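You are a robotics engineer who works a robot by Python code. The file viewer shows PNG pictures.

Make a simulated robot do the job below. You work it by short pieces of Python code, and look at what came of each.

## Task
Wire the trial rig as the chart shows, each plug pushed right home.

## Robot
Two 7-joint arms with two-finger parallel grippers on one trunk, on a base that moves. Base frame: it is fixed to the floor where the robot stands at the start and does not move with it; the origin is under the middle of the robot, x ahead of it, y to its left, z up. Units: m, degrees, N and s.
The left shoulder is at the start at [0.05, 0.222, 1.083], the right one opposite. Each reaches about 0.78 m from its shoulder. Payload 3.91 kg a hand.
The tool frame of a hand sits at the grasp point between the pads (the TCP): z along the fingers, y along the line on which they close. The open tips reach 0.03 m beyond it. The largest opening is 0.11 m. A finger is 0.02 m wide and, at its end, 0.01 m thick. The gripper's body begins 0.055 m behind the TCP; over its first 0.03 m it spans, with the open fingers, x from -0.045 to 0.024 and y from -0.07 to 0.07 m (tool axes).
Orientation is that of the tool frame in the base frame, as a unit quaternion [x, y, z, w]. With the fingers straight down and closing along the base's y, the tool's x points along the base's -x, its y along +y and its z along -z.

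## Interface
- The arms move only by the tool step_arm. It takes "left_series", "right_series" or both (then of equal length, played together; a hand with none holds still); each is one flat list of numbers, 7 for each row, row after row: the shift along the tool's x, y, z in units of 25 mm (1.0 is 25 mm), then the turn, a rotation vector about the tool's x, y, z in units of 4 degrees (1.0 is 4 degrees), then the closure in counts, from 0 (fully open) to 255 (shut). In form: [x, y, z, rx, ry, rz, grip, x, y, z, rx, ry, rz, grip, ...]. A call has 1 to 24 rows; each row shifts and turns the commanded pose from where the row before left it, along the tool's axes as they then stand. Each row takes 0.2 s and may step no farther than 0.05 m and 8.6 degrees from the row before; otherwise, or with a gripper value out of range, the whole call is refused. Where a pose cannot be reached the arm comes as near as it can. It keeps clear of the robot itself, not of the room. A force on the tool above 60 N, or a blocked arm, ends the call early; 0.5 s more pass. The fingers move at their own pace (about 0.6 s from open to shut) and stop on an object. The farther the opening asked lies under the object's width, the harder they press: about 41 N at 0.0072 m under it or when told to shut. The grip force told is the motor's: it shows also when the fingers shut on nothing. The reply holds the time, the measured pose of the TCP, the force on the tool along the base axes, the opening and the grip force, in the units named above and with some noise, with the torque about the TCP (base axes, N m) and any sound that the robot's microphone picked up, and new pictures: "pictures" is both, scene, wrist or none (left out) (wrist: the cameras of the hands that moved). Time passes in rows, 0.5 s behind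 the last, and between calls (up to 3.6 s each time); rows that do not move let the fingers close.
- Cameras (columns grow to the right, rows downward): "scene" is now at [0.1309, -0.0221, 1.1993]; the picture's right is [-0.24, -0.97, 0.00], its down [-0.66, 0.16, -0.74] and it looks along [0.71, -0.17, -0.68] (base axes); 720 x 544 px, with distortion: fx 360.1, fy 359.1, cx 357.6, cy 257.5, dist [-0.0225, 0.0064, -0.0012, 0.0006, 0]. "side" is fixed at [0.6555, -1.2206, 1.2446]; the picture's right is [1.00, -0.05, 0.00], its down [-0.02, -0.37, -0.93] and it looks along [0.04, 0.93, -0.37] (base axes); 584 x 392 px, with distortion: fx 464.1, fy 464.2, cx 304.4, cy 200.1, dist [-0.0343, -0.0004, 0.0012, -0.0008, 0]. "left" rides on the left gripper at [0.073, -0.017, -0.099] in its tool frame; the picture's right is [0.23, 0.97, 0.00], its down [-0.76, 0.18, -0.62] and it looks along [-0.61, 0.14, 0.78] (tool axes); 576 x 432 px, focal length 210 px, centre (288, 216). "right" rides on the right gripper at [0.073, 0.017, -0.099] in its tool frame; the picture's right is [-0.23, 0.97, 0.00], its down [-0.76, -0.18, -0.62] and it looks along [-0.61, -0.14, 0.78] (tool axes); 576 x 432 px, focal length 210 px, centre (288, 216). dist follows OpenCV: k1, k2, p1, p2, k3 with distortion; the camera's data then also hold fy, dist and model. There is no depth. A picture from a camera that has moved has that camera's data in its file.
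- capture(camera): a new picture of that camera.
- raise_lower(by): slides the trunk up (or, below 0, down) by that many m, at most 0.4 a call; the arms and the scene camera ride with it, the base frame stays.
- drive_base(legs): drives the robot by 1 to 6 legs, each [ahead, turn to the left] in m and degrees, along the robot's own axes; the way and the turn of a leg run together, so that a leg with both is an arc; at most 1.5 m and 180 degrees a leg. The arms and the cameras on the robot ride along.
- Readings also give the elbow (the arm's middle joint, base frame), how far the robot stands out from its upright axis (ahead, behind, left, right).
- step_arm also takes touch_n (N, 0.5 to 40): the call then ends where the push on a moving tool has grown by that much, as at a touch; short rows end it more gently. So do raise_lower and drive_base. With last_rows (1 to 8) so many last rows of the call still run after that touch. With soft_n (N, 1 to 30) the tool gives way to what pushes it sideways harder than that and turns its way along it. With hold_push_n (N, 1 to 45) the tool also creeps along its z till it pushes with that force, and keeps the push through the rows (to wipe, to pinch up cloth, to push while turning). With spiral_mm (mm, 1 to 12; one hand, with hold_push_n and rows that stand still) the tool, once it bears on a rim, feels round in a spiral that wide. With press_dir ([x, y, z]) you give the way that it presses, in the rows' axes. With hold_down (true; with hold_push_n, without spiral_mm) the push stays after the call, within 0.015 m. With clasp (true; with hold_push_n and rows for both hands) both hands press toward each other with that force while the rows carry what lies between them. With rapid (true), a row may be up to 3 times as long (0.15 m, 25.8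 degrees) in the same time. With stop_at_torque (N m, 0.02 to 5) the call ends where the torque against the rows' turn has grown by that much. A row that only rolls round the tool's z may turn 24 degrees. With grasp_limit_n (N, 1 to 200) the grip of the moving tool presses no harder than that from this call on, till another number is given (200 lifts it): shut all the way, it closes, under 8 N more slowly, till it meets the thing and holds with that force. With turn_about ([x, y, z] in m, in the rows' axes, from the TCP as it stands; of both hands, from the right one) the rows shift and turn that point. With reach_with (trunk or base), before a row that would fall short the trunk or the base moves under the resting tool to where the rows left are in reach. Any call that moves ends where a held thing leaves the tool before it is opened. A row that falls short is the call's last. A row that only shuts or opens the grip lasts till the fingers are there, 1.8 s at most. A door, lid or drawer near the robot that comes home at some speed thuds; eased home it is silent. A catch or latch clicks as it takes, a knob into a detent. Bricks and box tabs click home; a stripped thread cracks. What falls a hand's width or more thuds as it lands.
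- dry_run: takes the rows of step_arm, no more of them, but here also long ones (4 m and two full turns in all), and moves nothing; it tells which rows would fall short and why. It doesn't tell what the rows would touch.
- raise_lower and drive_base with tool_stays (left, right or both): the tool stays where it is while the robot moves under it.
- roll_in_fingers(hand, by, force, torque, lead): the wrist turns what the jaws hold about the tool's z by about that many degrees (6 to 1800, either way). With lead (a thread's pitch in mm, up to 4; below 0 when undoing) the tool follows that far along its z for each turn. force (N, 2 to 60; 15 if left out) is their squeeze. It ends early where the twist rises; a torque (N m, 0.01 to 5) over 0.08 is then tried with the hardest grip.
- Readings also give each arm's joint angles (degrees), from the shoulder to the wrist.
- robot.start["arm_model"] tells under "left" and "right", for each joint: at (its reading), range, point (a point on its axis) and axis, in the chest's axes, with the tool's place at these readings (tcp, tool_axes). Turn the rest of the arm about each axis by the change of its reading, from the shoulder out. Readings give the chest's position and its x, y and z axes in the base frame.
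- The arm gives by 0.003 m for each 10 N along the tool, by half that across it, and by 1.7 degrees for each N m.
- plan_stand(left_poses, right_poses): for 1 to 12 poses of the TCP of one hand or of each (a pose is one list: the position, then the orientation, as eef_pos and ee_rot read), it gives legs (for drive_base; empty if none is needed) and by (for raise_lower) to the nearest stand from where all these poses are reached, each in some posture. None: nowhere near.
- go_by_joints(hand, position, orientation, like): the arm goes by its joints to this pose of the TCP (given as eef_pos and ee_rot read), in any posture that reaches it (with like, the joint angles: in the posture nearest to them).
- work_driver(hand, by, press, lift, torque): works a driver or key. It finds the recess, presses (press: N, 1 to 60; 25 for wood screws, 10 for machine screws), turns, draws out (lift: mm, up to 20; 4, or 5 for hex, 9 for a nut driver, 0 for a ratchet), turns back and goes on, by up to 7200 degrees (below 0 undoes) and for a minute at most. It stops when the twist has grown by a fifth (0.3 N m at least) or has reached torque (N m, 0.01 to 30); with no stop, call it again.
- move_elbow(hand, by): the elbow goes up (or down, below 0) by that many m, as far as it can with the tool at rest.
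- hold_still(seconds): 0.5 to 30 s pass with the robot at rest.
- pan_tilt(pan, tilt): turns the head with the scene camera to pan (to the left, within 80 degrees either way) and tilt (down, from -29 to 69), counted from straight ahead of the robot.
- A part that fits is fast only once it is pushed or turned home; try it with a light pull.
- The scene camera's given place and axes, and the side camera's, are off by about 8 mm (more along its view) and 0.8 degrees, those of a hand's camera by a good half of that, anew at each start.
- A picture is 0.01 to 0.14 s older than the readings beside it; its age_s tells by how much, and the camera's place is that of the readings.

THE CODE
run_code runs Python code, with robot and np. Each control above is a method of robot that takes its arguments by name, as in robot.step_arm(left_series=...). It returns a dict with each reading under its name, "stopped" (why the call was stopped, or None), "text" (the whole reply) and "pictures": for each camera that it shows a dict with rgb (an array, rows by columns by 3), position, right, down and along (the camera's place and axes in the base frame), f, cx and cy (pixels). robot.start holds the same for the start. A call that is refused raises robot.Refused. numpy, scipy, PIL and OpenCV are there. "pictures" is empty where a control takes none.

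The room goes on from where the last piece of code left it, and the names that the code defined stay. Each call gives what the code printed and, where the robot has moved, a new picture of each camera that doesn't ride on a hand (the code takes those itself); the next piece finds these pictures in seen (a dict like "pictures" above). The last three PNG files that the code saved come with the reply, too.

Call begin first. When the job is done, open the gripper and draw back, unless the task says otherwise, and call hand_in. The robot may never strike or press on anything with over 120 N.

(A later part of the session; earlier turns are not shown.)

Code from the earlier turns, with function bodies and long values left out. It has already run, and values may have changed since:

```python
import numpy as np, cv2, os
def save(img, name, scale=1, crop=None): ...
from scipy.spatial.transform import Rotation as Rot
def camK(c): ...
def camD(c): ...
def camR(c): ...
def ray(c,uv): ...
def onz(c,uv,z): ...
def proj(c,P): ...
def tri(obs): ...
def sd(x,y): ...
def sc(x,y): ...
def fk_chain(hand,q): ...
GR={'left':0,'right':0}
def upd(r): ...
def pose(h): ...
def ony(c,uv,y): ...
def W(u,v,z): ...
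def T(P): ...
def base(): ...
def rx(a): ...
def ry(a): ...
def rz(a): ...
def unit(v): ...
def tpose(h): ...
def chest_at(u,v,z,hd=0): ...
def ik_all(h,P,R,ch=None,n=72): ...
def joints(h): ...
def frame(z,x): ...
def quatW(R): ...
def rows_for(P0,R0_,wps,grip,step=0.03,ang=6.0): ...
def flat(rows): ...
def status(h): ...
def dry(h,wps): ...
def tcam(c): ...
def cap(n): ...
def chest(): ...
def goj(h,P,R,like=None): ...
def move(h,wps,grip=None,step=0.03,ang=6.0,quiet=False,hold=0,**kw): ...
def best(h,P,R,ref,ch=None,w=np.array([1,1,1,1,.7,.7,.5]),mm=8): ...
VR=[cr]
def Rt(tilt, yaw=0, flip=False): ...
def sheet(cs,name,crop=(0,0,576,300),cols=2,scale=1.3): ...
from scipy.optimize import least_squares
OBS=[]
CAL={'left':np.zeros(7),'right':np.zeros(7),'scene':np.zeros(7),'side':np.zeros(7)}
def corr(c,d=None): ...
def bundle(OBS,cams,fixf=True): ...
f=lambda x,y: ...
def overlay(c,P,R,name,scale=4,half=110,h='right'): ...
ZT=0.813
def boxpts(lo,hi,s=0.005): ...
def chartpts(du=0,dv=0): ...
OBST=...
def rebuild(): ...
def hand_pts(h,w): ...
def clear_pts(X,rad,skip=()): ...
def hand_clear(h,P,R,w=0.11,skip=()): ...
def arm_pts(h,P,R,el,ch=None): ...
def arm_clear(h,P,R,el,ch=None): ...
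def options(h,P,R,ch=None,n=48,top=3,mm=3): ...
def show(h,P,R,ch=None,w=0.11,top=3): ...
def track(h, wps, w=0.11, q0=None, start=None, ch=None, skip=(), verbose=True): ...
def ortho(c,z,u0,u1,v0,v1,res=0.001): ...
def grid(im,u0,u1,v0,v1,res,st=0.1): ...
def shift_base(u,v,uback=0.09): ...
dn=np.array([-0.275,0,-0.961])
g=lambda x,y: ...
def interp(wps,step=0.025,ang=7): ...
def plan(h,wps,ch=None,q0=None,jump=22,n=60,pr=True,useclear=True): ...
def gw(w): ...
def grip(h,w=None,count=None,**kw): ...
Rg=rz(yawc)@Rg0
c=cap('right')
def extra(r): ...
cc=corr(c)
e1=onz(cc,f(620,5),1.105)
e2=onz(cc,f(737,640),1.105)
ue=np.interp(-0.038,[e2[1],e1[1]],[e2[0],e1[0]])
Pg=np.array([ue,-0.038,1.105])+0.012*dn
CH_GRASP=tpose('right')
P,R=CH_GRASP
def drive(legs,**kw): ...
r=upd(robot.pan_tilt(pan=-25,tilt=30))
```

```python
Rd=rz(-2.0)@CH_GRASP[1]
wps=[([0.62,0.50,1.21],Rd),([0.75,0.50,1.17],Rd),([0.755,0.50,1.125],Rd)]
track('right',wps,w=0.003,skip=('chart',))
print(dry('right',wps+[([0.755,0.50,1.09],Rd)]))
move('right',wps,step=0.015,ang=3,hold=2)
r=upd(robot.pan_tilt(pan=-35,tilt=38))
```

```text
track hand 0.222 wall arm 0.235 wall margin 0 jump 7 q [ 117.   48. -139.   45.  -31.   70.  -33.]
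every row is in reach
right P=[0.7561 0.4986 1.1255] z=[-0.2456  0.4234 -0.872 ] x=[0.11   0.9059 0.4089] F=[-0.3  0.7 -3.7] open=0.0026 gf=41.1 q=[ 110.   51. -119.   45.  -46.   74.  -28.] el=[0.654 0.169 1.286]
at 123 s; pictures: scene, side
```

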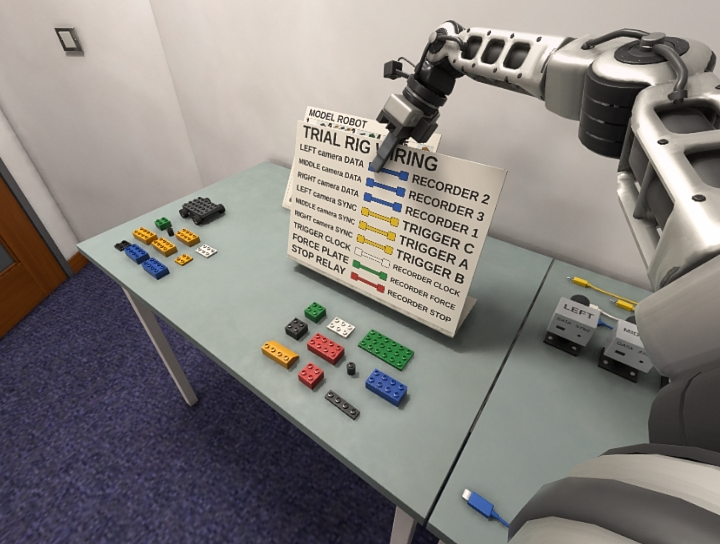

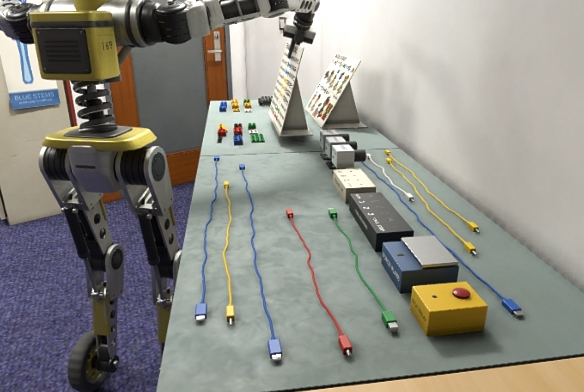

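```python
P,R=tpose('right')
move('right',[([P[0],P[1],1.088],None)],step=0.003,touch_n=3)
r=upd(robot.hold_still(seconds=0.6));print(status('right'))
CH_PARK=tpose('right')
rows=[[0]*6+[g_] for g_ in np.linspace(245,gw(0.05),10)];GR['right']=gw(0.05)
r=upd(robot.step_arm(right_series=flat(rows)));print(r['stopped'],extra(r))
P,R=tpose('right')
move('right',[(P-0.075*R[:,2],None)],step=0.015)
c=cap('right');save(c,'a.png',2,(0,0,576,300))
```

```text
! stopped in row 13 (right hand): the force on the tool changed by as much as was asked; the commanded pose now lies on the row's line, as far along as the tool got ["stopped in row 13 (right hand): the force on the tool changed by as much as was asked; the commanded pose now lies on the row's line, as far along as the tool got"]
right P=[0.7552 0.4984 1.0926] z=[-0.2432  0.427  -0.8709] x=[0.1115 0.9042 0.4122] F=[ 0.2  0.6 -2. ] open=0.0026 gf=41.0 q=[ 106.   53. -119.   47.  -46.   70.  -29.] el=[0.652 0.17  1.275]
right P=[0.7553 0.4984 1.0926] z=[-0.2463  0.4272 -0.87  ] x=[0.1107 0.9042 0.4126] F=[ 1.6  0.3 -2.5] open=0.0026 gf=41.3 q=[ 106.   53. -119.   47.  -46.   70.  -29.] el=[0.652 0.17  1.275]
None []
right P=[0.7741 0.4646 1.1588] z=[-0.2477  0.4234 -0.8714] x=[0.1119 0.9059 0.4084] F=[-0.3 -0.2  0.4] open=0.0499 gf=0.1 q=[ 114.   56. -118.   46.  -49.   80.  -29.] el=[0.658 0.15  1.299]
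at 131 s; pictures: scene, side, a.png
```

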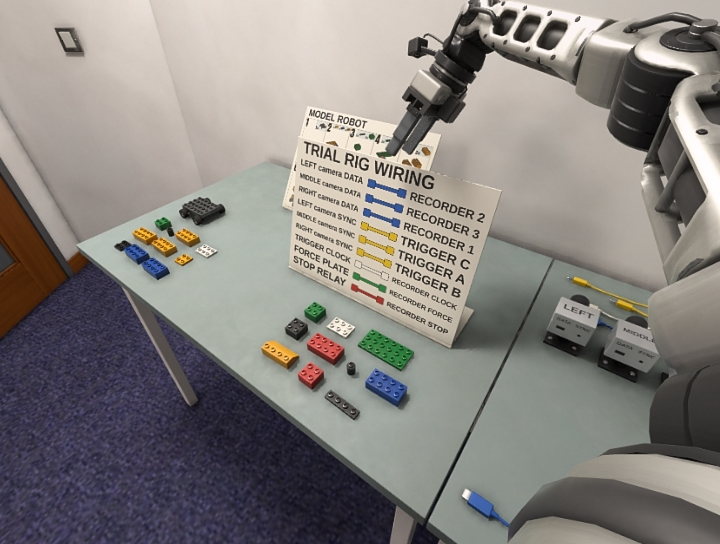

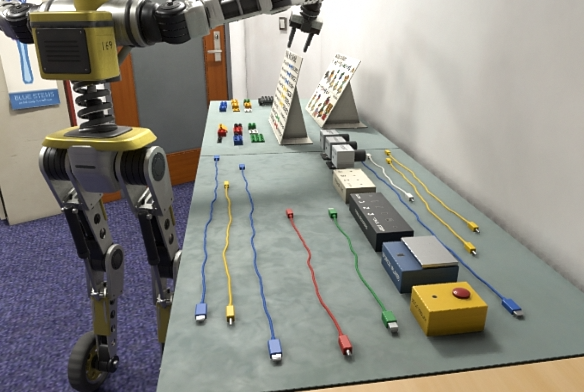

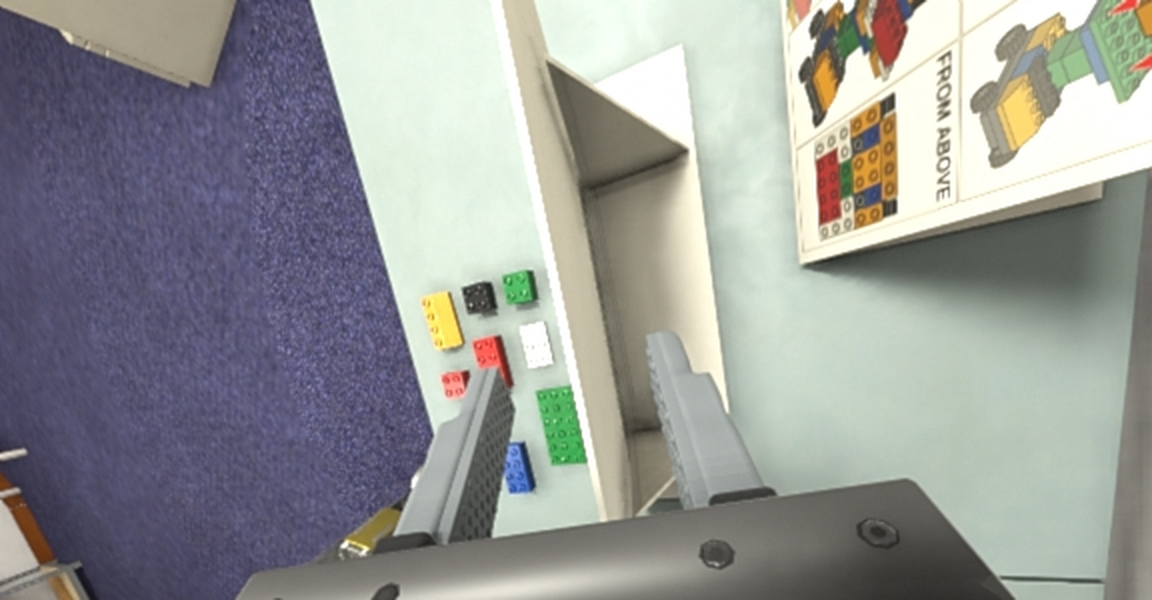

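```python
OBST['chart']=chartpts(0.075,0.535);rebuild()
P,R=tpose('right')
move('right',[([0.70,0.45,1.22],None),([0.50,0.42,1.24],Rt(35,72))],grip=gw(0.05))
drive([[-0.40,0]])
drive([[0,-base()[1]]])
drive([[0.22-base()[0][0],-base()[1]]])
r=upd(robot.pan_tilt(pan=0,tilt=48))
print(status('left'));print(status('right'))
```

```text
right P=[0.4984 0.4201 1.2383] z=[ 0.1836  0.5514 -0.8138] x=[0.256  0.7724 0.5812] F=[-0.1  0.8  1.2] open=0.0499 gf=0.1 q=[ 146.   57. -118.  123.  -86.   75.   63.] el=[0.642 0.088 1.373]
drive None [] (array([ 0.0285, -0.2895]), 72.1) [0.489, 0.293, 0.556, 0.53]
drive None [] (array([ 0.0295, -0.291 ]), -0.5) [0.489, 0.293, 0.556, 0.53]
drive None [] (array([ 0.216 , -0.2881]), -0.09999999999999964) [0.489, 0.293, 0.556, 0.53]
left P=[0.6784 0.0113 1.2588] z=[ 0.5612 -0.105  -0.821 ] x=[ 0.8086 -0.1425  0.5709] F=[0.7 0.3 0.5] open=0.0 gf=31.5 q=[120.  69. -88. 109. -88.  84.  32.] el=[0.375 0.206 1.29 ]
right P=[ 0.6387 -0.5159  1.24  ] z=[ 0.5765  0.0016 -0.8171] x=[ 0.8171 -0.0006  0.5765] F=[-0.6 -0.  -0.2] open=0.0499 gf=0.0 q=[ 146.   57. -118.  123.  -86.   75.   63.] el=[ 0.366 -0.752  1.372]
at 143 s; pictures: scene, side
```

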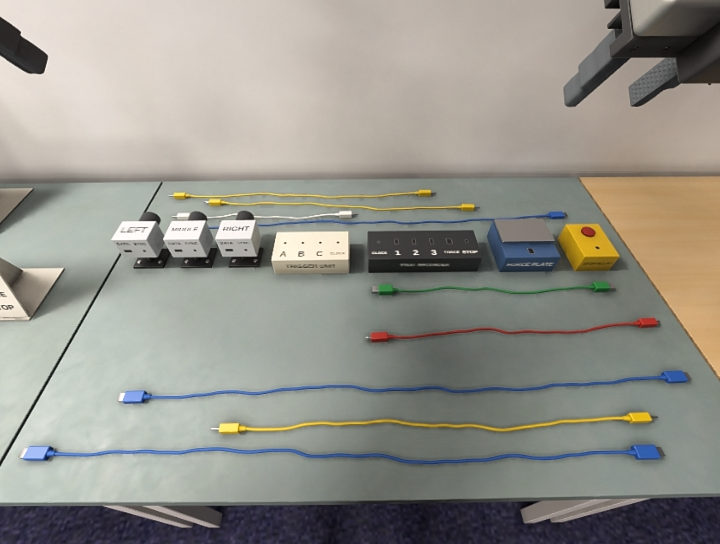

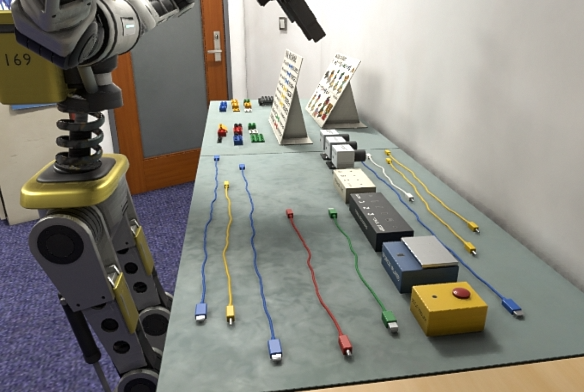

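```python
S2=cap('scene')
VL2=[]
move('left',[([0.68,0.03,1.05],Rt(40,0))],grip=0)
for P,R in [([0.70,0.04,0.90],Rt(60,0)),([0.715,0.10,0.88],Rt(65,-15)),([0.71,-0.05,0.885],Rt(60,20)),([0.72,-0.10,0.93],Rt(40,-30)),([0.74,-0.20,0.95],Rt(30,-50)),([0.72,-0.15,0.97],Rt(20,10))]:
    tr=track('left',[(P,R)])
    if tr is None or tr[0][0]<0.012: print('skip');continue
    move('left',[(P,R)],hold=2)
    VL2.append(cap('left'))
sheet(VL2,'a.png')
```

```text
left P=[0.6816 0.0292 1.0523] z=[ 0.6468  0.0024 -0.7626] x=[ 0.7626 -0.0078  0.6468] F=[-1.2  0.4  0.5] open=0.11 gf=0.0 q=[  93.   79. -101.  124. -128.   57.   57.] el=[0.346 0.217 1.234]
  track hand 0.060 camL arm 0.129 table margin 0 jump 56 q [  -8.   29.    0.  108. -163.   39.   14.]
left P=[0.6969 0.0378 0.8992] z=[ 0.8633  0.0007 -0.5047] x=[0.5047 0.0061 0.8633] F=[-0.3  0.   0.8] open=0.11 gf=0.1 q=[  -8.   21.    6.  108. -160.   42.    2.] el=[0.246 0.038 0.958]
  track hand 0.029 camL arm 0.109 table margin 13 jump 27 q [  -5.   43.   -2.   88. -100.   22.  -41.]
left P=[0.7159 0.1011 0.8794] z=[ 0.8775 -0.2347 -0.4182] x=[ 0.4041 -0.1075  0.9084] F=[ 0.7 -0.7  1.4] open=0.11 gf=0.0 q=[ -2.  54. -16.  87. -88.  10. -42.] el=[0.279 0.168 1.054]
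  track hand 0.030 camR arm 0.097 table margin 1 jump 146 q [  15.   35.  -45.  105.  -22.  -69. -103.]
left P=[ 0.7103 -0.0501  0.8836] z=[ 0.8119  0.2999 -0.5008] x=[0.4703 0.1722 0.8655] F=[-0.6 -0.  -0.2] open=0.11 gf=0.0 q=[ 25.  41. -59. 105. -18. -72. -93.] el=[0.373 0.112 1.026]
  track hand 0.020 camR arm 0.139 table margin 14 jump 10 q [  43.   53.  -60.  106.   48.  -49. -158.]
left P=[ 0.7206 -0.0992  0.9307] z=[ 0.5562 -0.3265 -0.7642] x=[ 0.6587 -0.3876  0.6449] F=[-0.1 -0.4 -0.3] open=0.11 gf=0.1 q=[  51.   55.  -71.  106.   49.  -45. -154.] el=[0.413 0.164 1.126]
  track hand 0.016 camR arm 0.232 table margin 0 jump 15 q [  78.   38.  -95.   92.   75.  -48. -172.]
left P=[ 0.7406 -0.2002  0.9505] z=[ 0.317  -0.3825 -0.8679] x=[ 0.5604 -0.6628  0.4968] F=[-0.3 -0.4  0.9] open=0.11 gf=0.0 q=[  73.   38.  -89.   92.   73.  -52. -173.] el=[0.502 0.093 1.162]
  track hand 0.043 camR arm 0.268 table margin 7 jump 8 q [  75.   36.  -86.   99.   57.  -82. -104.]
left P=[ 0.7183 -0.1506  0.9688] z=[ 0.3371  0.0575 -0.9397] x=[0.9255 0.1628 0.3419] F=[-0.8  0.1 -0.2] open=0.11 gf=0.1 q=[  75.   36.  -87.   99.   58.  -81. -104.] el=[0.51  0.089 1.171]
at 160 s; pictures: scene, side, a.png
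```

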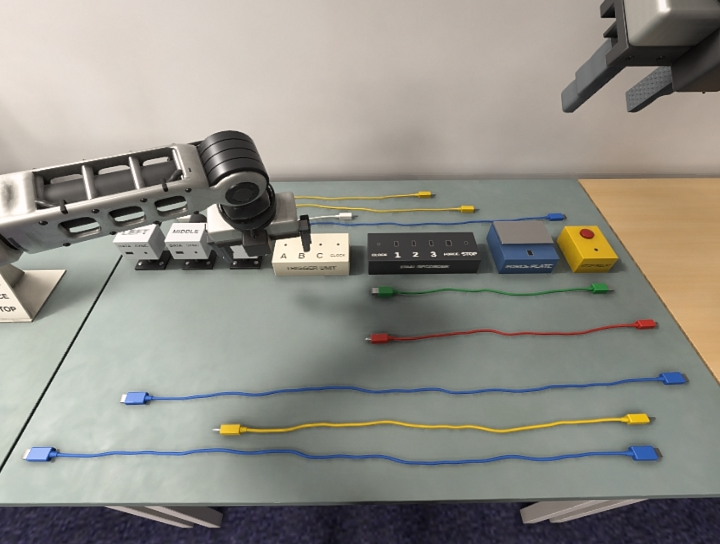

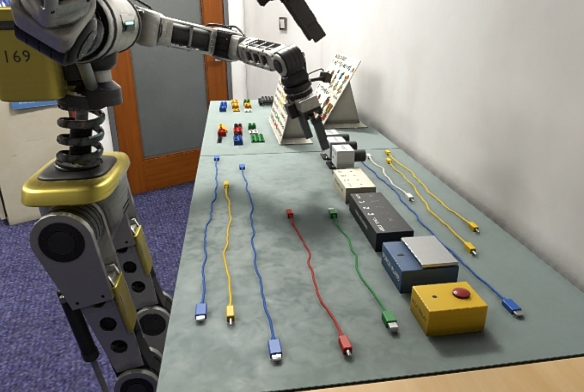

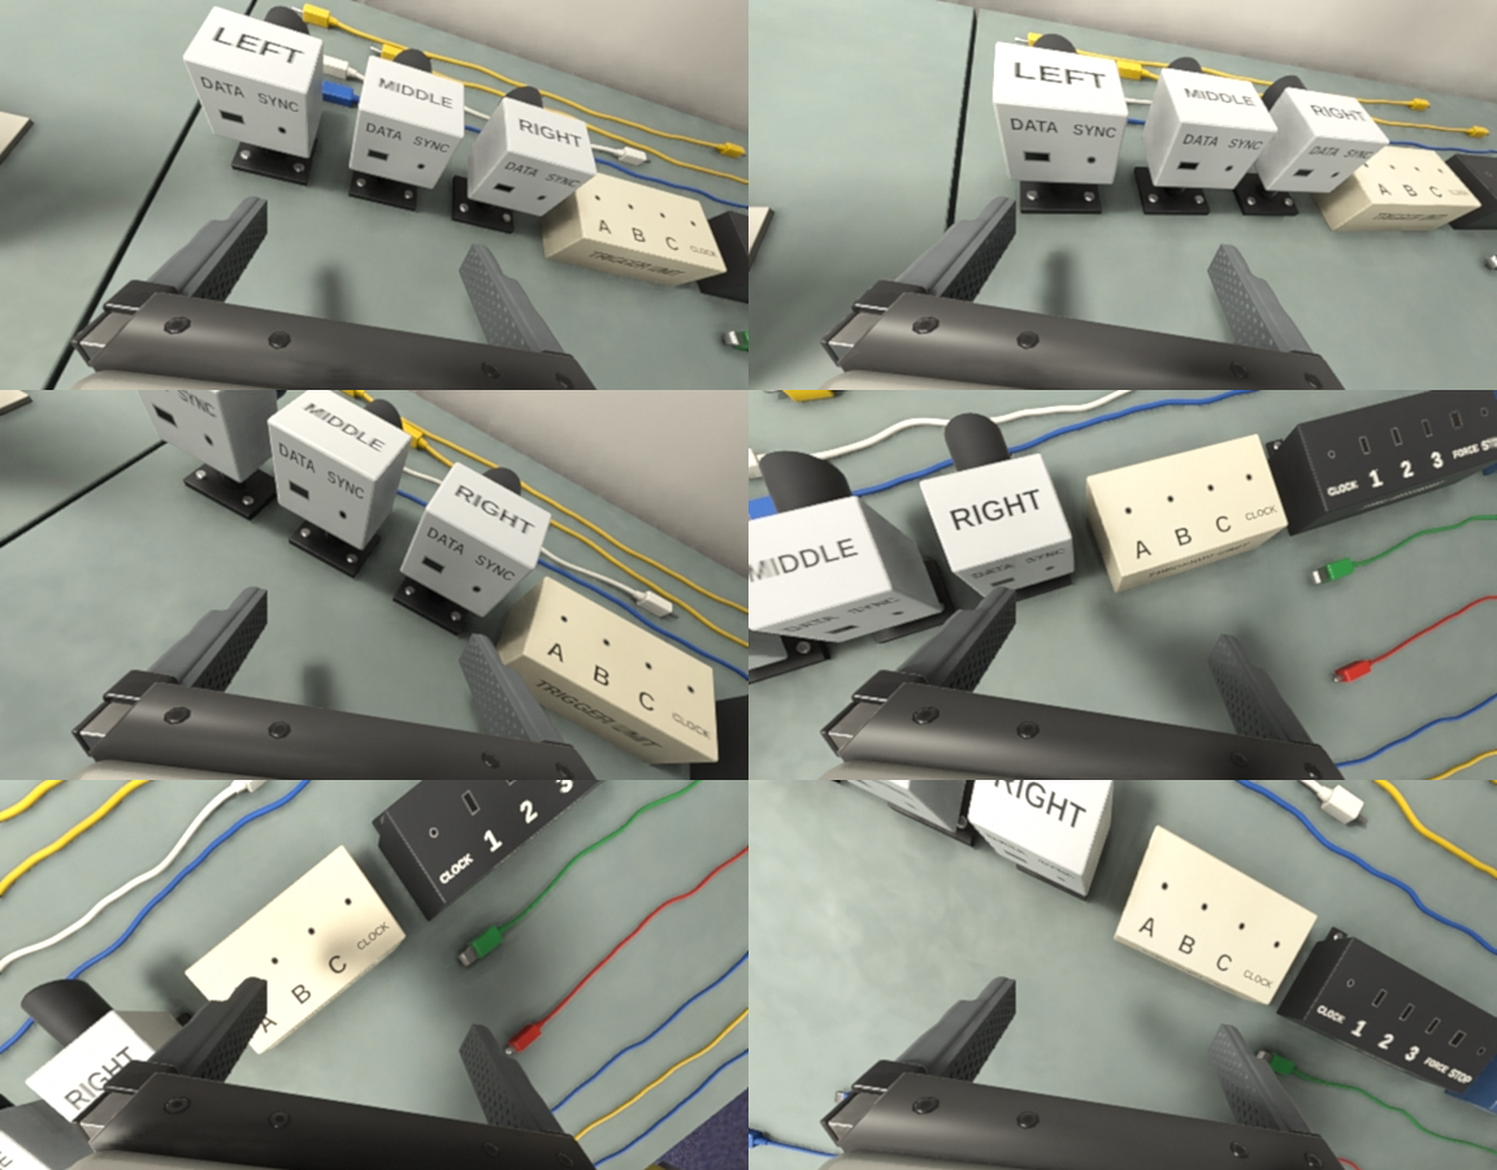

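```python
rawL={0:dict(LD=(231,117),LS=(282,130),MD=(377.5,155),MS=(421,166),RD=(503.5,188),RSY=(541.5,198),A=(597.5,197.5),B=(630,206),C=(662,215),TCLK=(693,223.5)),
1:dict(LD=(1037,157),LS=(1091,160),MD=(1187,166),MS=(1229.5,168.5),RD=(1303,173),RSY=(1336,175)),
2:dict(LD=(164,416),LS=(208,440),MD=(298.5,490),MS=(342.5,514.5),RD=(432.5,565),RSY=(477,589.5),A=(564,619),B=(606,642),C=(648.5,665.5),TCLK=(691,689.5)),
3:dict(A=(1128,510.5),B=(1170.5,498.5),C=(1210.5,487.5),TCLK=(1249,477),RCLK=(1331.5,454),R1=(1364.5,445),R2=(1396.5,436.5),R3=(1427,428),MD=(843,630),MS=(898,613),RD=(1002,583),RSY=(1050,568)),
4:dict(B=(274.5,960.5),C=(311.5,931),TCLK=(348,901.5),RCLK=(433.5,832),R1=(471,802)),
5:dict(A=(1164.5,886),B=(1204,906.5),C=(1241.5,926),TCLK=(1277,944.5),RCLK=(1350,983),R1=(1379.5,998),R2=(1407,1012.5),R3=(1433,1025.5),RF=(1458,1039),RS=(1481,1051))}
def darkcen(c,uv,r):
    g_=c['rgb'].astype(float).mean(2);x,y=uv
    for it in range(2):
        x0,y0=int(round(x-r)),int(round(y-r));pt=g_[y0:y0+2*r,x0:x0+2*r]
        bg=np.percentile(pt,70);w=np.clip(bg-pt-0.2*(bg-pt.min()),0,None)
        Y,X=np.mgrid[y0:y0+2*r,x0:x0+2*r]+0.5;x,y=(w*X).sum()/w.sum(),(w*Y).sum()/w.sum()
    return np.array([x,y])
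OB2=[]
for k,d in rawL.items():
    for n,(x,y) in d.items():
        uv=np.array([x/1.3-576*(k%2),y/1.3-300*(k//2)])
        if n in('A','B','C','TCLK','LS','MS','RSY'): uv=darkcen(VL2[k],uv,5)
        OB2.append((VL2[k],n,uv))
OB1=[(c,n,darkcen(c,uv,4) if n in('A','B','C','TCLK') and uv[0]>6 else uv) for c,n,uv in OBS]
cal,SK,e=bundle(OB1+OB2,['right','left']);print(cal)
for k,v in SK.items(): print(k,v)
CAL.update(cal)
save(S2,'a.png',3,(100,180,620,300))
print({k:proj(S2,v)[0].round(1) for k,v in SK.items()})
```

```text
rms 0.6206999140448226 max 4.742393364818085
{'right': array([-0.0004, -0.0019, -0.0024, -0.008 ,  0.0025, -0.0026, -0.    ]), 'left': array([-0.0005,  0.0034, -0.002 ,  0.0054,  0.0062,  0.0058,  0.    ])}
A [ 0.8205 -0.1536  0.8621]
B [ 0.8204 -0.1876  0.8624]
C [ 0.8202 -0.2216  0.8625]
FP [ 0.7883 -0.6203  0.8633]
LD [0.7958 0.1367 0.8722]
LS [0.7958 0.1052 0.8722]
MD [0.7948 0.0416 0.8722]
MS [0.7941 0.0099 0.873 ]
R1 [ 0.8197 -0.3681  0.8628]
R2 [ 0.8195 -0.402   0.8628]
R3 [ 0.8193 -0.4361  0.8628]
RCLK [ 0.8199 -0.3339  0.8627]
RD [ 0.7931 -0.0532  0.8734]
RF [ 0.8191 -0.4704  0.8631]
RS [ 0.8189 -0.5042  0.8631]
RSY [ 0.7929 -0.0849  0.8736]
SR [ 0.7934 -0.7513  0.8634]
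TCLK [ 0.8199 -0.2555  0.8627]
{'A': array([282.7, 237.3]), 'B': array([300.9, 237.2]), 'C': array([319. , 237.2]), 'FP': array([537.2, 248.4]), 'LD': array([120.9, 243.6]), 'LS': array([138. , 243.5]), 'MD': array([172.5, 243.8]), 'MS': array([189.6, 243.7]), 'R1': array([397.4, 237. ]), 'R2': array([415.5, 237. ]), 'R3': array([433.7, 237. ]), 'RCLK': array([379.1, 237. ]), 'RD': array([224.1, 243.9]), 'RF': array([452.1, 236.9]), 'RS': array([470.1, 236.9]), 'RSY': array([241.6, 243.8]), 'SR': array([606.8, 246. ]), 'TCLK': array([337.1, 237.2])}
at 160 s; pictures: a.png
```

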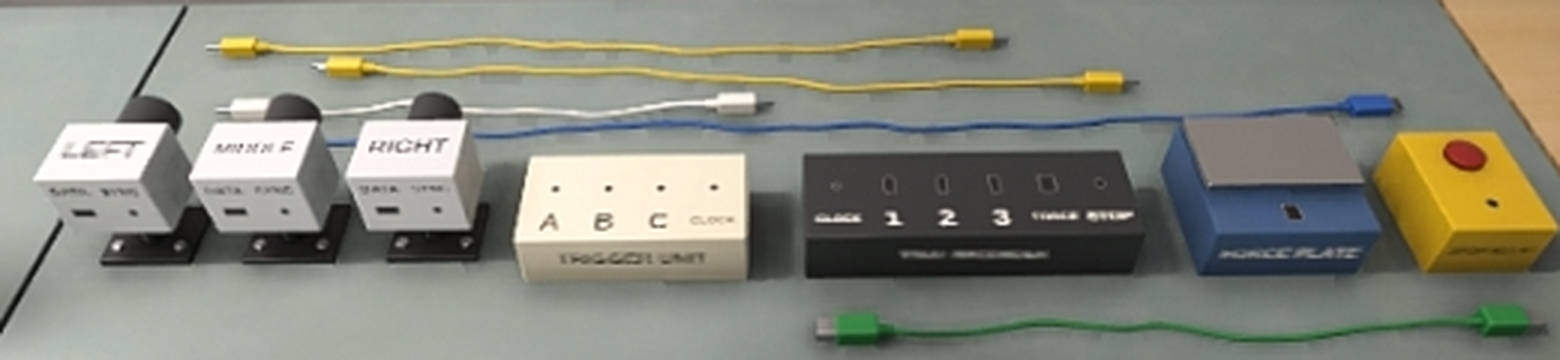

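```python
O=OB1+OB2
for c in VR+VL2:
    idx=[i for i,o in enumerate(O) if o[0] is c]
    if idx: print(c['name'],e[idx].mean(0).round(2),np.abs(e[idx]).max().round(2),[O[i][1] for i in idx if np.abs(e[i]).max()>1.2])
calL,SKL,eL=bundle([o for o in OB2 if sum(p_[1]==o[1] for p_ in OB2)>1],['left']);print(calL)
calR,SKR,eR=bundle(OB1,['right']);print(calR)
for k in SKL: print(k,SKL[k],SKR.get(k))
```

```text
right [-0.27  0.1 ] 0.76 []
right [0.61 0.21] 1.0 []
right [ 0.23 -0.36] 0.83 []
right [-1.52 -0.13] 4.74 ['RF', 'TCLK']
right [0.35 0.18] 1.66 ['B', 'C']
right [0.31 0.7 ] 2.31 ['FP']
right [-0.21 -0.2 ] 0.86 []
right [-0.04 -0.22] 0.55 []
left [0.75 0.61] 2.49 ['LD', 'LS']
left [-0.3   0.06] 0.64 []
left [-0.28 -0.35] 1.1 []
left [ 0.47 -0.27] 1.07 []
left [-0.22  0.72] 1.04 []
left [-0.32 -0.2 ] 1.0 []
rms 0.4865651059654838 max 2.5646204852462233
{'left': array([ 0.0005,  0.0022, -0.0025,  0.0033,  0.002 ,  0.0095,  0.    ])}
rms 0.5791792498394034 max 4.8747413766339065
{'right': array([-0.0012, -0.0016, -0.002 , -0.0087,  0.0043, -0.005 , -0.    ])}
A [ 0.822  -0.1545  0.8613] [ 0.8184 -0.1554  0.8634]
B [ 0.8219 -0.189   0.8609] [ 0.8183 -0.19    0.8644]
C [ 0.8214 -0.2231  0.861 ] [ 0.8183 -0.2232  0.8641]
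LD [0.7964 0.1361 0.8735] None
LS [0.7964 0.1046 0.8735] None
MD [0.7957 0.0412 0.873 ] None
MS [0.795  0.0095 0.8735] None
R1 [ 0.8203 -0.3721  0.8595] [ 0.8191 -0.3673  0.8621]
R2 [ 0.8193 -0.405   0.8606] [ 0.8191 -0.4012  0.8619]
R3 [ 0.819  -0.4389  0.8608] [ 0.8191 -0.4354  0.8617]
RCLK [ 0.8207 -0.3371  0.8598] [ 0.819  -0.3336  0.8626]
RD [ 0.794  -0.0538  0.8734] None
RSY [ 0.7938 -0.0855  0.8735] None
TCLK [ 0.821  -0.2572  0.8611] [ 0.8185 -0.2558  0.8632]
at 160 s; pictures: none, as the robot has not moved
```

```python
OB1=[o for o in OB1 if not(o[0] is VR[3] and o[1]=='TCLK')]
cal,SK,e=bundle(OB1+OB2,['right','left']);CAL.update(cal);print(cal)
sc_pts=dict(LD=(84,213),LS=(133,213),MD=(236,211),MS=(285,211),RD=(388,210),RSY=(437,210),A=(556,189),B=(608,188),C=(661,188),TCLK=(714,187),RCLK=(837,186),R1=(889,185),R2=(942,184.5),R3=(995,184),RF=(1047,184),RS=(1100,183),FP=(1292,212),SR=(1493,203))
def rs(d):
    cc=corr(S2,np.r_[d,0]);return np.concatenate([proj(cc,SK[k])[0]-[100+x/3,180+y/3] for k,(x,y) in sc_pts.items()]+[d[:3]/0.008*0.3,d[3:]/0.014*0.3])
s_=least_squares(rs,np.zeros(6),x_scale=0.001);CAL['scene']=np.r_[s_.x,0];print(s_.x,np.abs(s_.fun).max())
def Rpick(head,th,flip=False): return Rt(th,head,flip)   # head: plug heading in deg from +u
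def a_tool(th,flip=False): return np.array([(-1 if flip else 1)*np.cos(np.radians(th)),0,np.sin(np.radians(th))])
def Rdown(th,lean_head,flip=False):
    # plug points down; tool z heads toward lean_head
    return rz(lean_head+180)@ry(90)@Rt(th,0,flip)
print(Rdown(50,90)@a_tool(50),Rdown(50,90))
def tcp_for(tip,R): return np.array(tip)-0.03*R[:,2]
for ub,zc in ((0.216,1.232),(0.27,1.15)):
  ch=chest_at(ub,-0.288,zc)
  for h in('left','right'):
    for th in (30,50):
        Ra=Rpick(90,th);Rb=Rpick(0,th)
        print(ub,h,th,'yel1L->MS',end='')
        plan(h,[(tcp_for([0.489,-0.115,0.87],Ra),Ra),(tcp_for([0.489,-0.115,0.82],Ra),Ra),(tcp_for([0.52,-0.1,0.9],Ra),Ra),(tcp_for([0.72,0.01,0.88],Rb),Rb),(tcp_for([0.775,0.01,0.873],Rb),Rb)],ch,useclear=False)
    for lh in (90,0):
        Ra=Rpick(-90,50);Rb=Rdown(50,lh)
        print(ub,h,'yel1R->A lean',lh,end='')
        plan(h,[(tcp_for([0.55,-0.5,0.87],Ra),Ra),(tcp_for([0.55,-0.5,0.82],Ra),Ra),(tcp_for([0.6,-0.5,0.95],Ra),Ra),(tcp_for([0.72,-0.3,0.96],Rb),Rb),(tcp_for([0.82,-0.155,0.93],Rb),Rb),(tcp_for([0.82,-0.155,0.88],Rb),Rb)],ch,useclear=False)
```

```text
rms 0.5382029720199107 max 2.492025499445816
{'right': array([-0.0003, -0.0019, -0.0024, -0.0077,  0.0024, -0.0029, -0.    ]), 'left': array([-0.0005,  0.0034, -0.0021,  0.0054,  0.0061,  0.0057,  0.    ])}
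[-0.0076  0.0009 -0.0223  0.0135  0.0094  0.0118] 0.8359647820949285
[-0. -0. -1.] [[-0.     -1.      0.    ]
 [-0.766   0.      0.6428]
 [-0.6428  0.     -0.766 ]]
0.216 left 30 yel1L->MS  plan cost 14.1 margin 11 arm None start [  82.   22. -120.  121.   73.  -96.   15.] end [  94.   48. -130.   91.   58.  -35. -113.]
0.216 left 50 yel1L->MS  plan cost 17.6 margin 8 arm None start [  83.    4. -129.  107.   86. -102.   19.] end [  88.   52. -132.   99.    4.  -38.  -69.]
0.216 left yel1R->A lean 90  no ik at 21 [ 0.7108 -0.3314  0.9819]
0.216 left yel1R->A lean 0  plan cost 9.7 margin 24 arm None start [  58.    7.  -97.   89. -117.   30.   -6.] end [  86.   26. -120.   85. -140.   47.  -88.]
0.216 right 30 yel1L->MS  no ik at 15 [ 0.6338 -0.0381  0.9137]
0.216 right 50 yel1L->MS  no ik at 17 [ 0.6562 -0.0207  0.9039]
0.216 right yel1R->A lean 90  no ik at 29 [ 0.8075 -0.1924  0.9567]
0.216 right yel1R->A lean 0  plan cost 20.7 margin 0 arm None start [  87.   10. -132.  101.   82.  -99.    6.] end [ 68. -23. -95.  31.  35. -57.  74.]
0.27 left 30 yel1L->MS  plan cost 21.8 margin 5 arm None start [  93.   20. -116.  138.   88.  -98.   28.] end [ 102.   63. -122.  111.   59.  -50. -118.]
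0.27 left 50 yel1L->MS  plan cost 25.7 margin 3 arm None start [  98.   -1. -127.  124.  103.  -97.   30.] end [  96.   69. -126.  120.   16.  -46.  -88.]
0.27 left yel1R->A lean 90  plan cost 15.3 margin 1 arm None start [  57.    8.  -88.  108. -130.   47.   10.] end [  94.   -9. -132.   43.  -82.   95.  -42.]
0.27 left yel1R->A lean 0  plan cost 10.5 margin 26 arm None start [  57.    8.  -88.  108. -130.   47.   10.] end [  95.   35. -116.  106. -137.   61.  -88.]
0.27 right 30 yel1L->MS  no ik at 16 [ 0.6481 -0.0285  0.9121]
0.27 right 50 yel1L->MS  no ik at 17 [ 0.6562 -0.0207  0.9039]
0.27 right yel1R->A lean 90  plan cost 12.9 margin 12 arm None start [ 103.    8. -133.  121.   97.  -96.   16.] end [ 76.   0. -84.  47. 108. -57. -54.]
0.27 right yel1R->A lean 0  plan cost 15.7 margin 10 arm None start [  99.   11. -129.  121.   94. -101.   17.] end [  84.  -13. -104.   65.   48.  -72.   90.]
at 160 s; pictures: none, as the robot has not moved
```

```python
PV=[]
for tip,R in [([0.60,-0.12,0.93],Rt(25,50)),([0.50,-0.13,0.88],Rt(35,80)),([0.489,-0.125,0.845],Rt(40,90))]:
    wp=[(tcp_for(tip,R),R)]
    tr=track('left',wp)
    move('left',wp,hold=2,grip=gw(0.06))
    PV.append(cap('left'))
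sheet(PV[1:],'a.png',cols=1,scale=2,crop=(0,0,576,260))
b=(0.46,0.52,-0.15,-0.07)
sheet([grid(ortho(c,0.826,*b,0.0001),*b,0.0001,0.01) for c in PV[1:]],'b.png',scale=0.9)
```

```text
track hand 0.088 trig arm 0.263 table margin 8 jump 9 q [  67.   37.  -88.  122.   50. -107.  -48.]
left P=[ 0.5916 -0.1289  0.9572] z=[ 0.2743  0.3238 -0.9055] x=[0.5818 0.6938 0.4244] F=[ 0.5 -0.3  0.1] open=0.0597 gf=0.2 q=[  69.   37.  -90.  122.   51. -106.  -47.] el=[0.497 0.095 1.146]
  track hand 0.061 table arm 0.209 table margin 1 jump 10 q [  69.   22. -108.  119.   62. -113.    4.]
left P=[ 0.4989 -0.1464  0.906 ] z=[ 0.0959  0.5677 -0.8176] x=[0.1386 0.8058 0.5757] F=[-0.3 -0.5 -0.9] open=0.0597 gf=0.0 q=[  73.   20. -111.  118.   65. -110.    6.] el=[0.536 0.015 1.147]
  track hand 0.026 table arm 0.163 table margin 5 jump 5 q [  67.   17. -113.  109.   66. -110.   12.]
left P=[ 0.4876 -0.1442  0.8664] z=[-0.0013  0.6453 -0.7639] x=[0.0024 0.7639 0.6453] F=[0.5 0.3 0.7] open=0.0597 gf=0.1 q=[  73.   15. -119.  110.   71. -105.   15.] el=[ 0.545 -0.011  1.137]
at 165 s; pictures: scene, side, a.png, b.png
```

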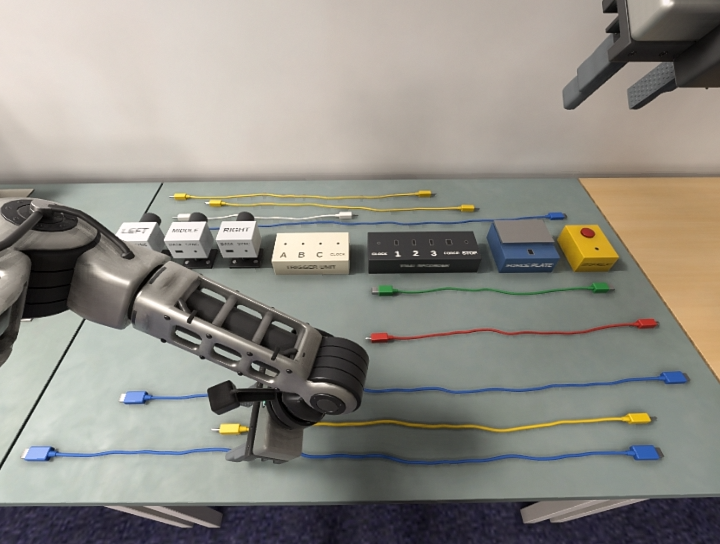

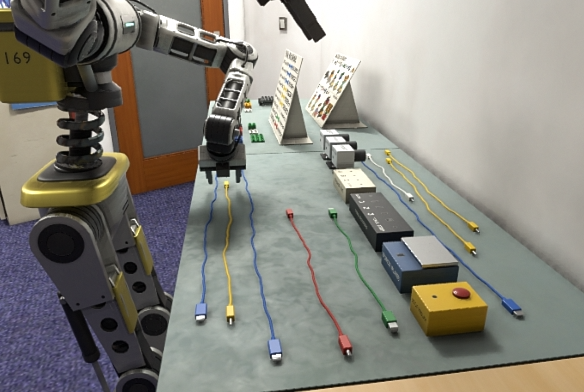

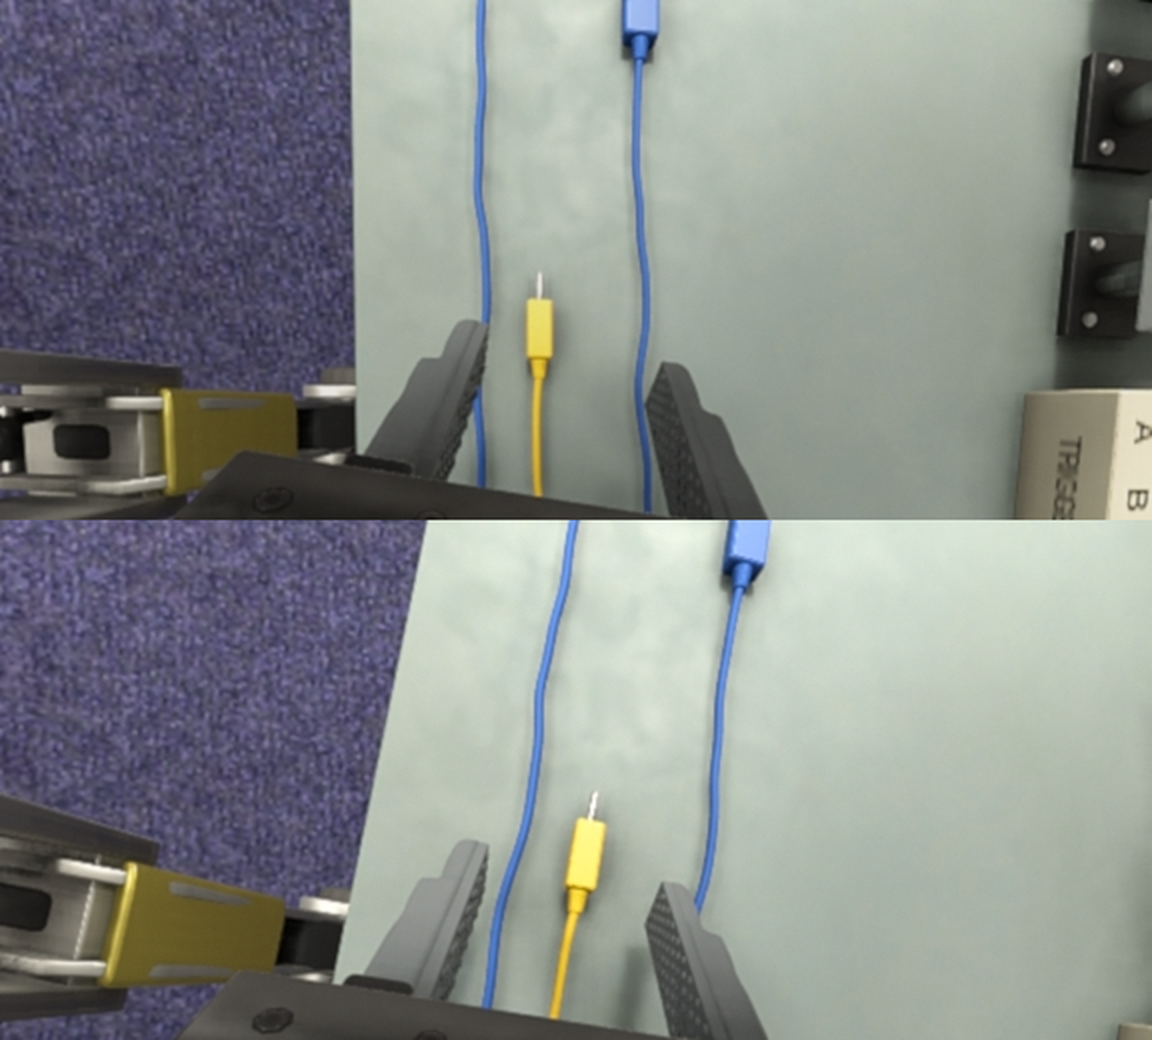

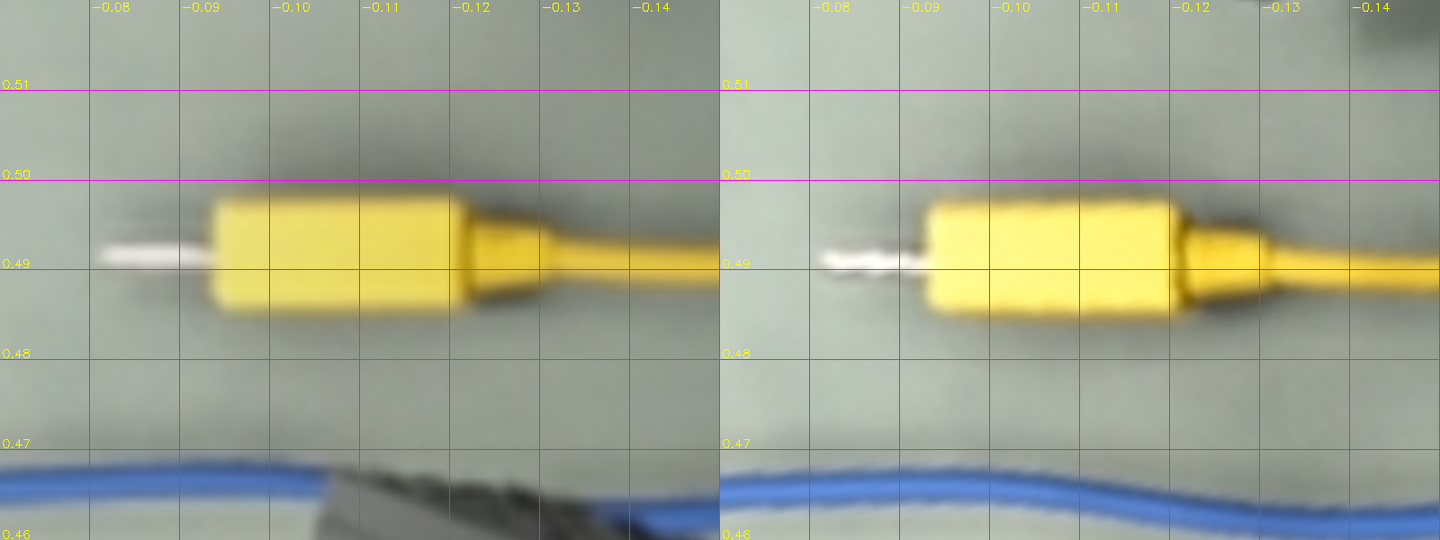

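```python
PLUG={'yellow':dict(L=0.028,W=0.012,H=0.012,tl=0.014,tw=0.0035,th=0.0035),'white':dict(L=0.028,W=0.012,H=0.012,tl=0.014,tw=0.0035,th=0.0035),
      'blue':dict(L=0.032,W=0.018,H=0.009,tl=0.012,tw=0.012,th=0.0045),'green':dict(L=0.028,W=0.016,H=0.013,tl=0.012,tw=0.0115,th=0.008),'red':dict(L=0.028,W=0.012,H=0.012,tl=0.01,tw=0.0055,th=0.0055)}
def score(rgb,col):
    a=rgb.astype(float);R_,G_,B_=a[...,0],a[...,1],a[...,2];s=R_+G_+B_+30
    return {'yellow':((R_+G_)/2-B_)/s,'blue':(B_-R_)/s,'green':(G_-(R_+B_)/2)/s,'red':(R_-G_)/s,'white':R_/600}[col]
def boxc(x0,x1,w,h): return np.array([[x,y,z] for x in(x0,x1) for y in(-w/2,w/2) for z in(-h/2,h/2)])
# plug frame: origin at the middle of the body's front face, x toward the tip, z up when lying
def hull_sd(uv,px):
    hp=cv2.convexHull(uv.astype(np.float32),returnPoints=False)[:,0];p_=uv[hp];q_=np.roll(p_,-1,0);d=q_-p_
    n=np.c_[d[:,1],-d[:,0]];n/=np.linalg.norm(n,axis=1)[:,None]+1e-9
    if ((p_.mean(0)-p_)*n).sum()>0: n=-n
    return ((px[:,None]-p_[None])*n[None]).sum(2).max(1)
def fit_plug(cs,col,F,head,dims=False,zc=None,pr=True):
    g_=dict(PLUG[col]);cs=[corr(c) for c in cs]
    x=np.array([F[0],F[1],np.radians(head),g_['L'],g_['W'],g_['H'],ZT])
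    def geo(x):
        Rp=rz(np.degrees(x[2]));o=np.array([x[0],x[1],x[6]+x[5]/2 if zc is None else zc])
        return boxc(-x[3],0,x[4]-0.0003,x[5]-0.0003)@Rp.T+o, np.vstack([boxc(-x[3],-x[3],0.007,0.006),boxc(-x[3]-0.01,-x[3]-0.01,0.005,0.004)])@Rp.T+o, boxc(-x[3]-0.03,-x[3]-0.007,0.012,0.008)@Rp.T+o
    for sig,band in ((2.0,12),(1.0,6),(0.45,3.5)):
        data=[]
        for c in cs:
            B,S_,C_=geo(x);uv=proj(c,B);lo=np.maximum((uv.min(0)-band).astype(int),0);hi=np.minimum((uv.max(0)+band+1).astype(int),c['rgb'].shape[1::-1])
            Y,X=np.mgrid[lo[1]:hi[1],lo[0]:hi[0]];px=np.c_[X.ravel(),Y.ravel()]+0.5
            sc_=score(c['rgb'],col)[Y,X].ravel();sd_=hull_sd(uv,px);keep=(sd_<band)&(hull_sd(proj(c,C_),px)>0)
            fg=np.percentile(sc_[sd_<0],60 if band<10 else 85);bg=np.median(sc_[(sd_>band/2)&keep])
            m=np.clip((sc_-bg)/(fg-bg),0,1);m=np.clip((m-0.5)*1.6+0.5,0,1)
            data.append((c,px[keep],m[keep]))
        free=7 if (dims and sig<1.5) else 3
        def res(y):
            xx=np.r_[y,x[free:]];B,S_,_=geo(xx);out=[]
            for c,px,m in data:
                sd_=np.minimum(hull_sd(proj(c,B),px),hull_sd(proj(c,S_),px));out.append(1/(1+np.exp(np.clip(sd_/sig,-30,30)))-m)
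            return np.concatenate(out)
        s=least_squares(res,x[:free],x_scale=np.array([.001,.001,.03,.001,.001,.001,.001])[:free],diff_step=1e-5);x[:free]=s.x
    F=np.array([x[0],x[1],x[6]+x[5]/2])
    if pr: print('plug',col,F,'head',round(np.degrees(x[2]),1),'rms',round(float(np.sqrt((s.fun**2).mean())),3),x[3:] if dims else '')
    return F,np.degrees(x[2])
def draw_plug(c,col,F,Rp,half=40,scale=7,marks=(),cen=None):
    c=corr(c);g_=PLUG[col];uv=proj(c,F if cen is None else cen)[0]
    x0=int(np.clip(uv[0]-half,0,c['rgb'].shape[1]-2*half));y0=int(np.clip(uv[1]-half,0,c['rgb'].shape[0]-2*half))
    im=cv2.resize(c['rgb'][y0:y0+2*half,x0:x0+2*half],None,fx=scale,fy=scale,interpolation=cv2.INTER_CUBIC)
    for B,cl in((boxc(-g_['L'],0,g_['W'],g_['H']),(255,0,255)),(boxc(0,g_['tl'],g_['tw'],g_['th']),(255,0,0))):
        q=((proj(c,B@Rp.T+F)-[x0,y0])*scale).astype(np.float32)
        cv2.polylines(im,[cv2.convexHull(q).astype(np.int32)],True,cl,1)
    for M in marks:
        q=((proj(c,M)-[x0,y0])*scale)[0].astype(int);cv2.drawMarker(im,tuple(q.tolist()),(0,255,0),cv2.MARKER_CROSS,14,1)
    return im
fit_plug(PV,'yellow',[0.491,-0.094],90,dims=True)
F,hd=fit_plug(PV[-1:],'yellow',[0.489,-0.097],88)
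sheet([draw_plug(c,'yellow',F,rz(hd),30) for c in PV],'a.png',cols=3,scale=1)
```

```text
plug yellow [ 0.4915 -0.0939  0.826 ] head 89.5 rms 0.287 [0.0287 0.0137 0.0003 0.8258]
plug yellow [ 0.4917 -0.093   0.819 ] head 90.5 rms 0.158
at 165 s; pictures: a.png
```

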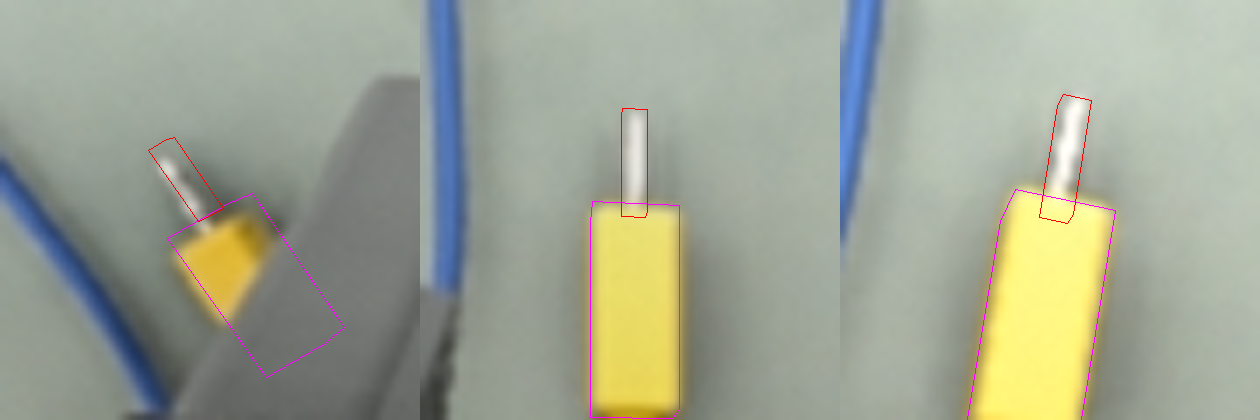

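```python
def goto(h,P,R,tol=0.0007,it=2,**kw):
    r=move(h,[(P,R)],quiet=True,**kw)
    for i in range(it):
        Pm,Rm=tpose(h)
        if r['stopped'] or (np.linalg.norm(Pm-P)<tol and Rot.from_matrix(Rm.T@R).magnitude()<0.005): break
        r=move(h,[(P,R)],quiet=True)
    return r
th=40;Rp=Rt(th,hd);a=rz(hd)[:,0]
tip=F-0.012*a;tip[2]=ZT+0.0064+0.008
grip('left',0.023)
goto('left',tcp_for(tip+[0,0,0.012],Rp),Rp);print(status('left'))
goto('left',tcp_for(tip,Rp),Rp,touch_n=4,it=0);print(status('left'))
P,R=tpose('left')
r=move('left',[(P-[0,0,0.014],None)],step=0.001,touch_n=2.5)
r=upd(robot.hold_still(seconds=0.5));print(status('left'))
P,R=tpose('left');print('lowest corner',(P+R@[-0.01,0,0.03]))
c=cap('left');sheet([draw_plug(c,'yellow',F,rz(hd),50,6)],'a.png',cols=1,scale=1)
```

```text
grip left 0.0226 0.1 [ 0.1 -0.5  0.4]
left P=[ 0.4895 -0.124   0.8631] z=[-0.0065  0.6429 -0.7659] x=[-0.0031  0.7659  0.6429] F=[ 0.1  0.1 -1.1] open=0.0226 gf=0.1 q=[  73.   18. -120.  111.   70. -104.   14.] el=[0.539 0.007 1.14 ]
left P=[ 0.4938 -0.1245  0.8506] z=[-0.0065  0.6429 -0.7659] x=[-0.0031  0.7659  0.6429] F=[-0.4  0.4 -0.5] open=0.0226 gf=0.1 q=[  72.   17. -121.  108.   68. -102.   12.] el=[0.537 0.    1.13 ]
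  ! stopped in row 2 (left hand): the force on the tool changed by as much as was asked; the commanded pose now lies on the row's line, as far along as the tool got ["stopped in row 2 (left hand): the force on the tool changed by as much as was asked; the commanded pose now lies on the row's line, as far along as the tool got"]
left P=[ 0.4947 -0.125   0.8501] z=[-0.0065  0.6429 -0.7659] x=[-0.0031  0.7659  0.6429] F=[-0.6  1.2  1.2] open=0.0226 gf=0.1 q=[  72.   17. -121.  108.   68. -102.   12.] el=[0.537 0.    1.13 ]
left P=[ 0.4935 -0.1257  0.8486] z=[-0.007   0.6432 -0.7656] x=[-0.0045  0.7656  0.6433] F=[ 0.3 -0.2  0.4] open=0.0226 gf=0.1 q=[  72.   18. -121.  108.   68. -102.   13.] el=[0.537 0.003 1.132]
lowest corner [ 0.4934 -0.114   0.8192]
at 169 s; pictures: scene, side, a.png
```

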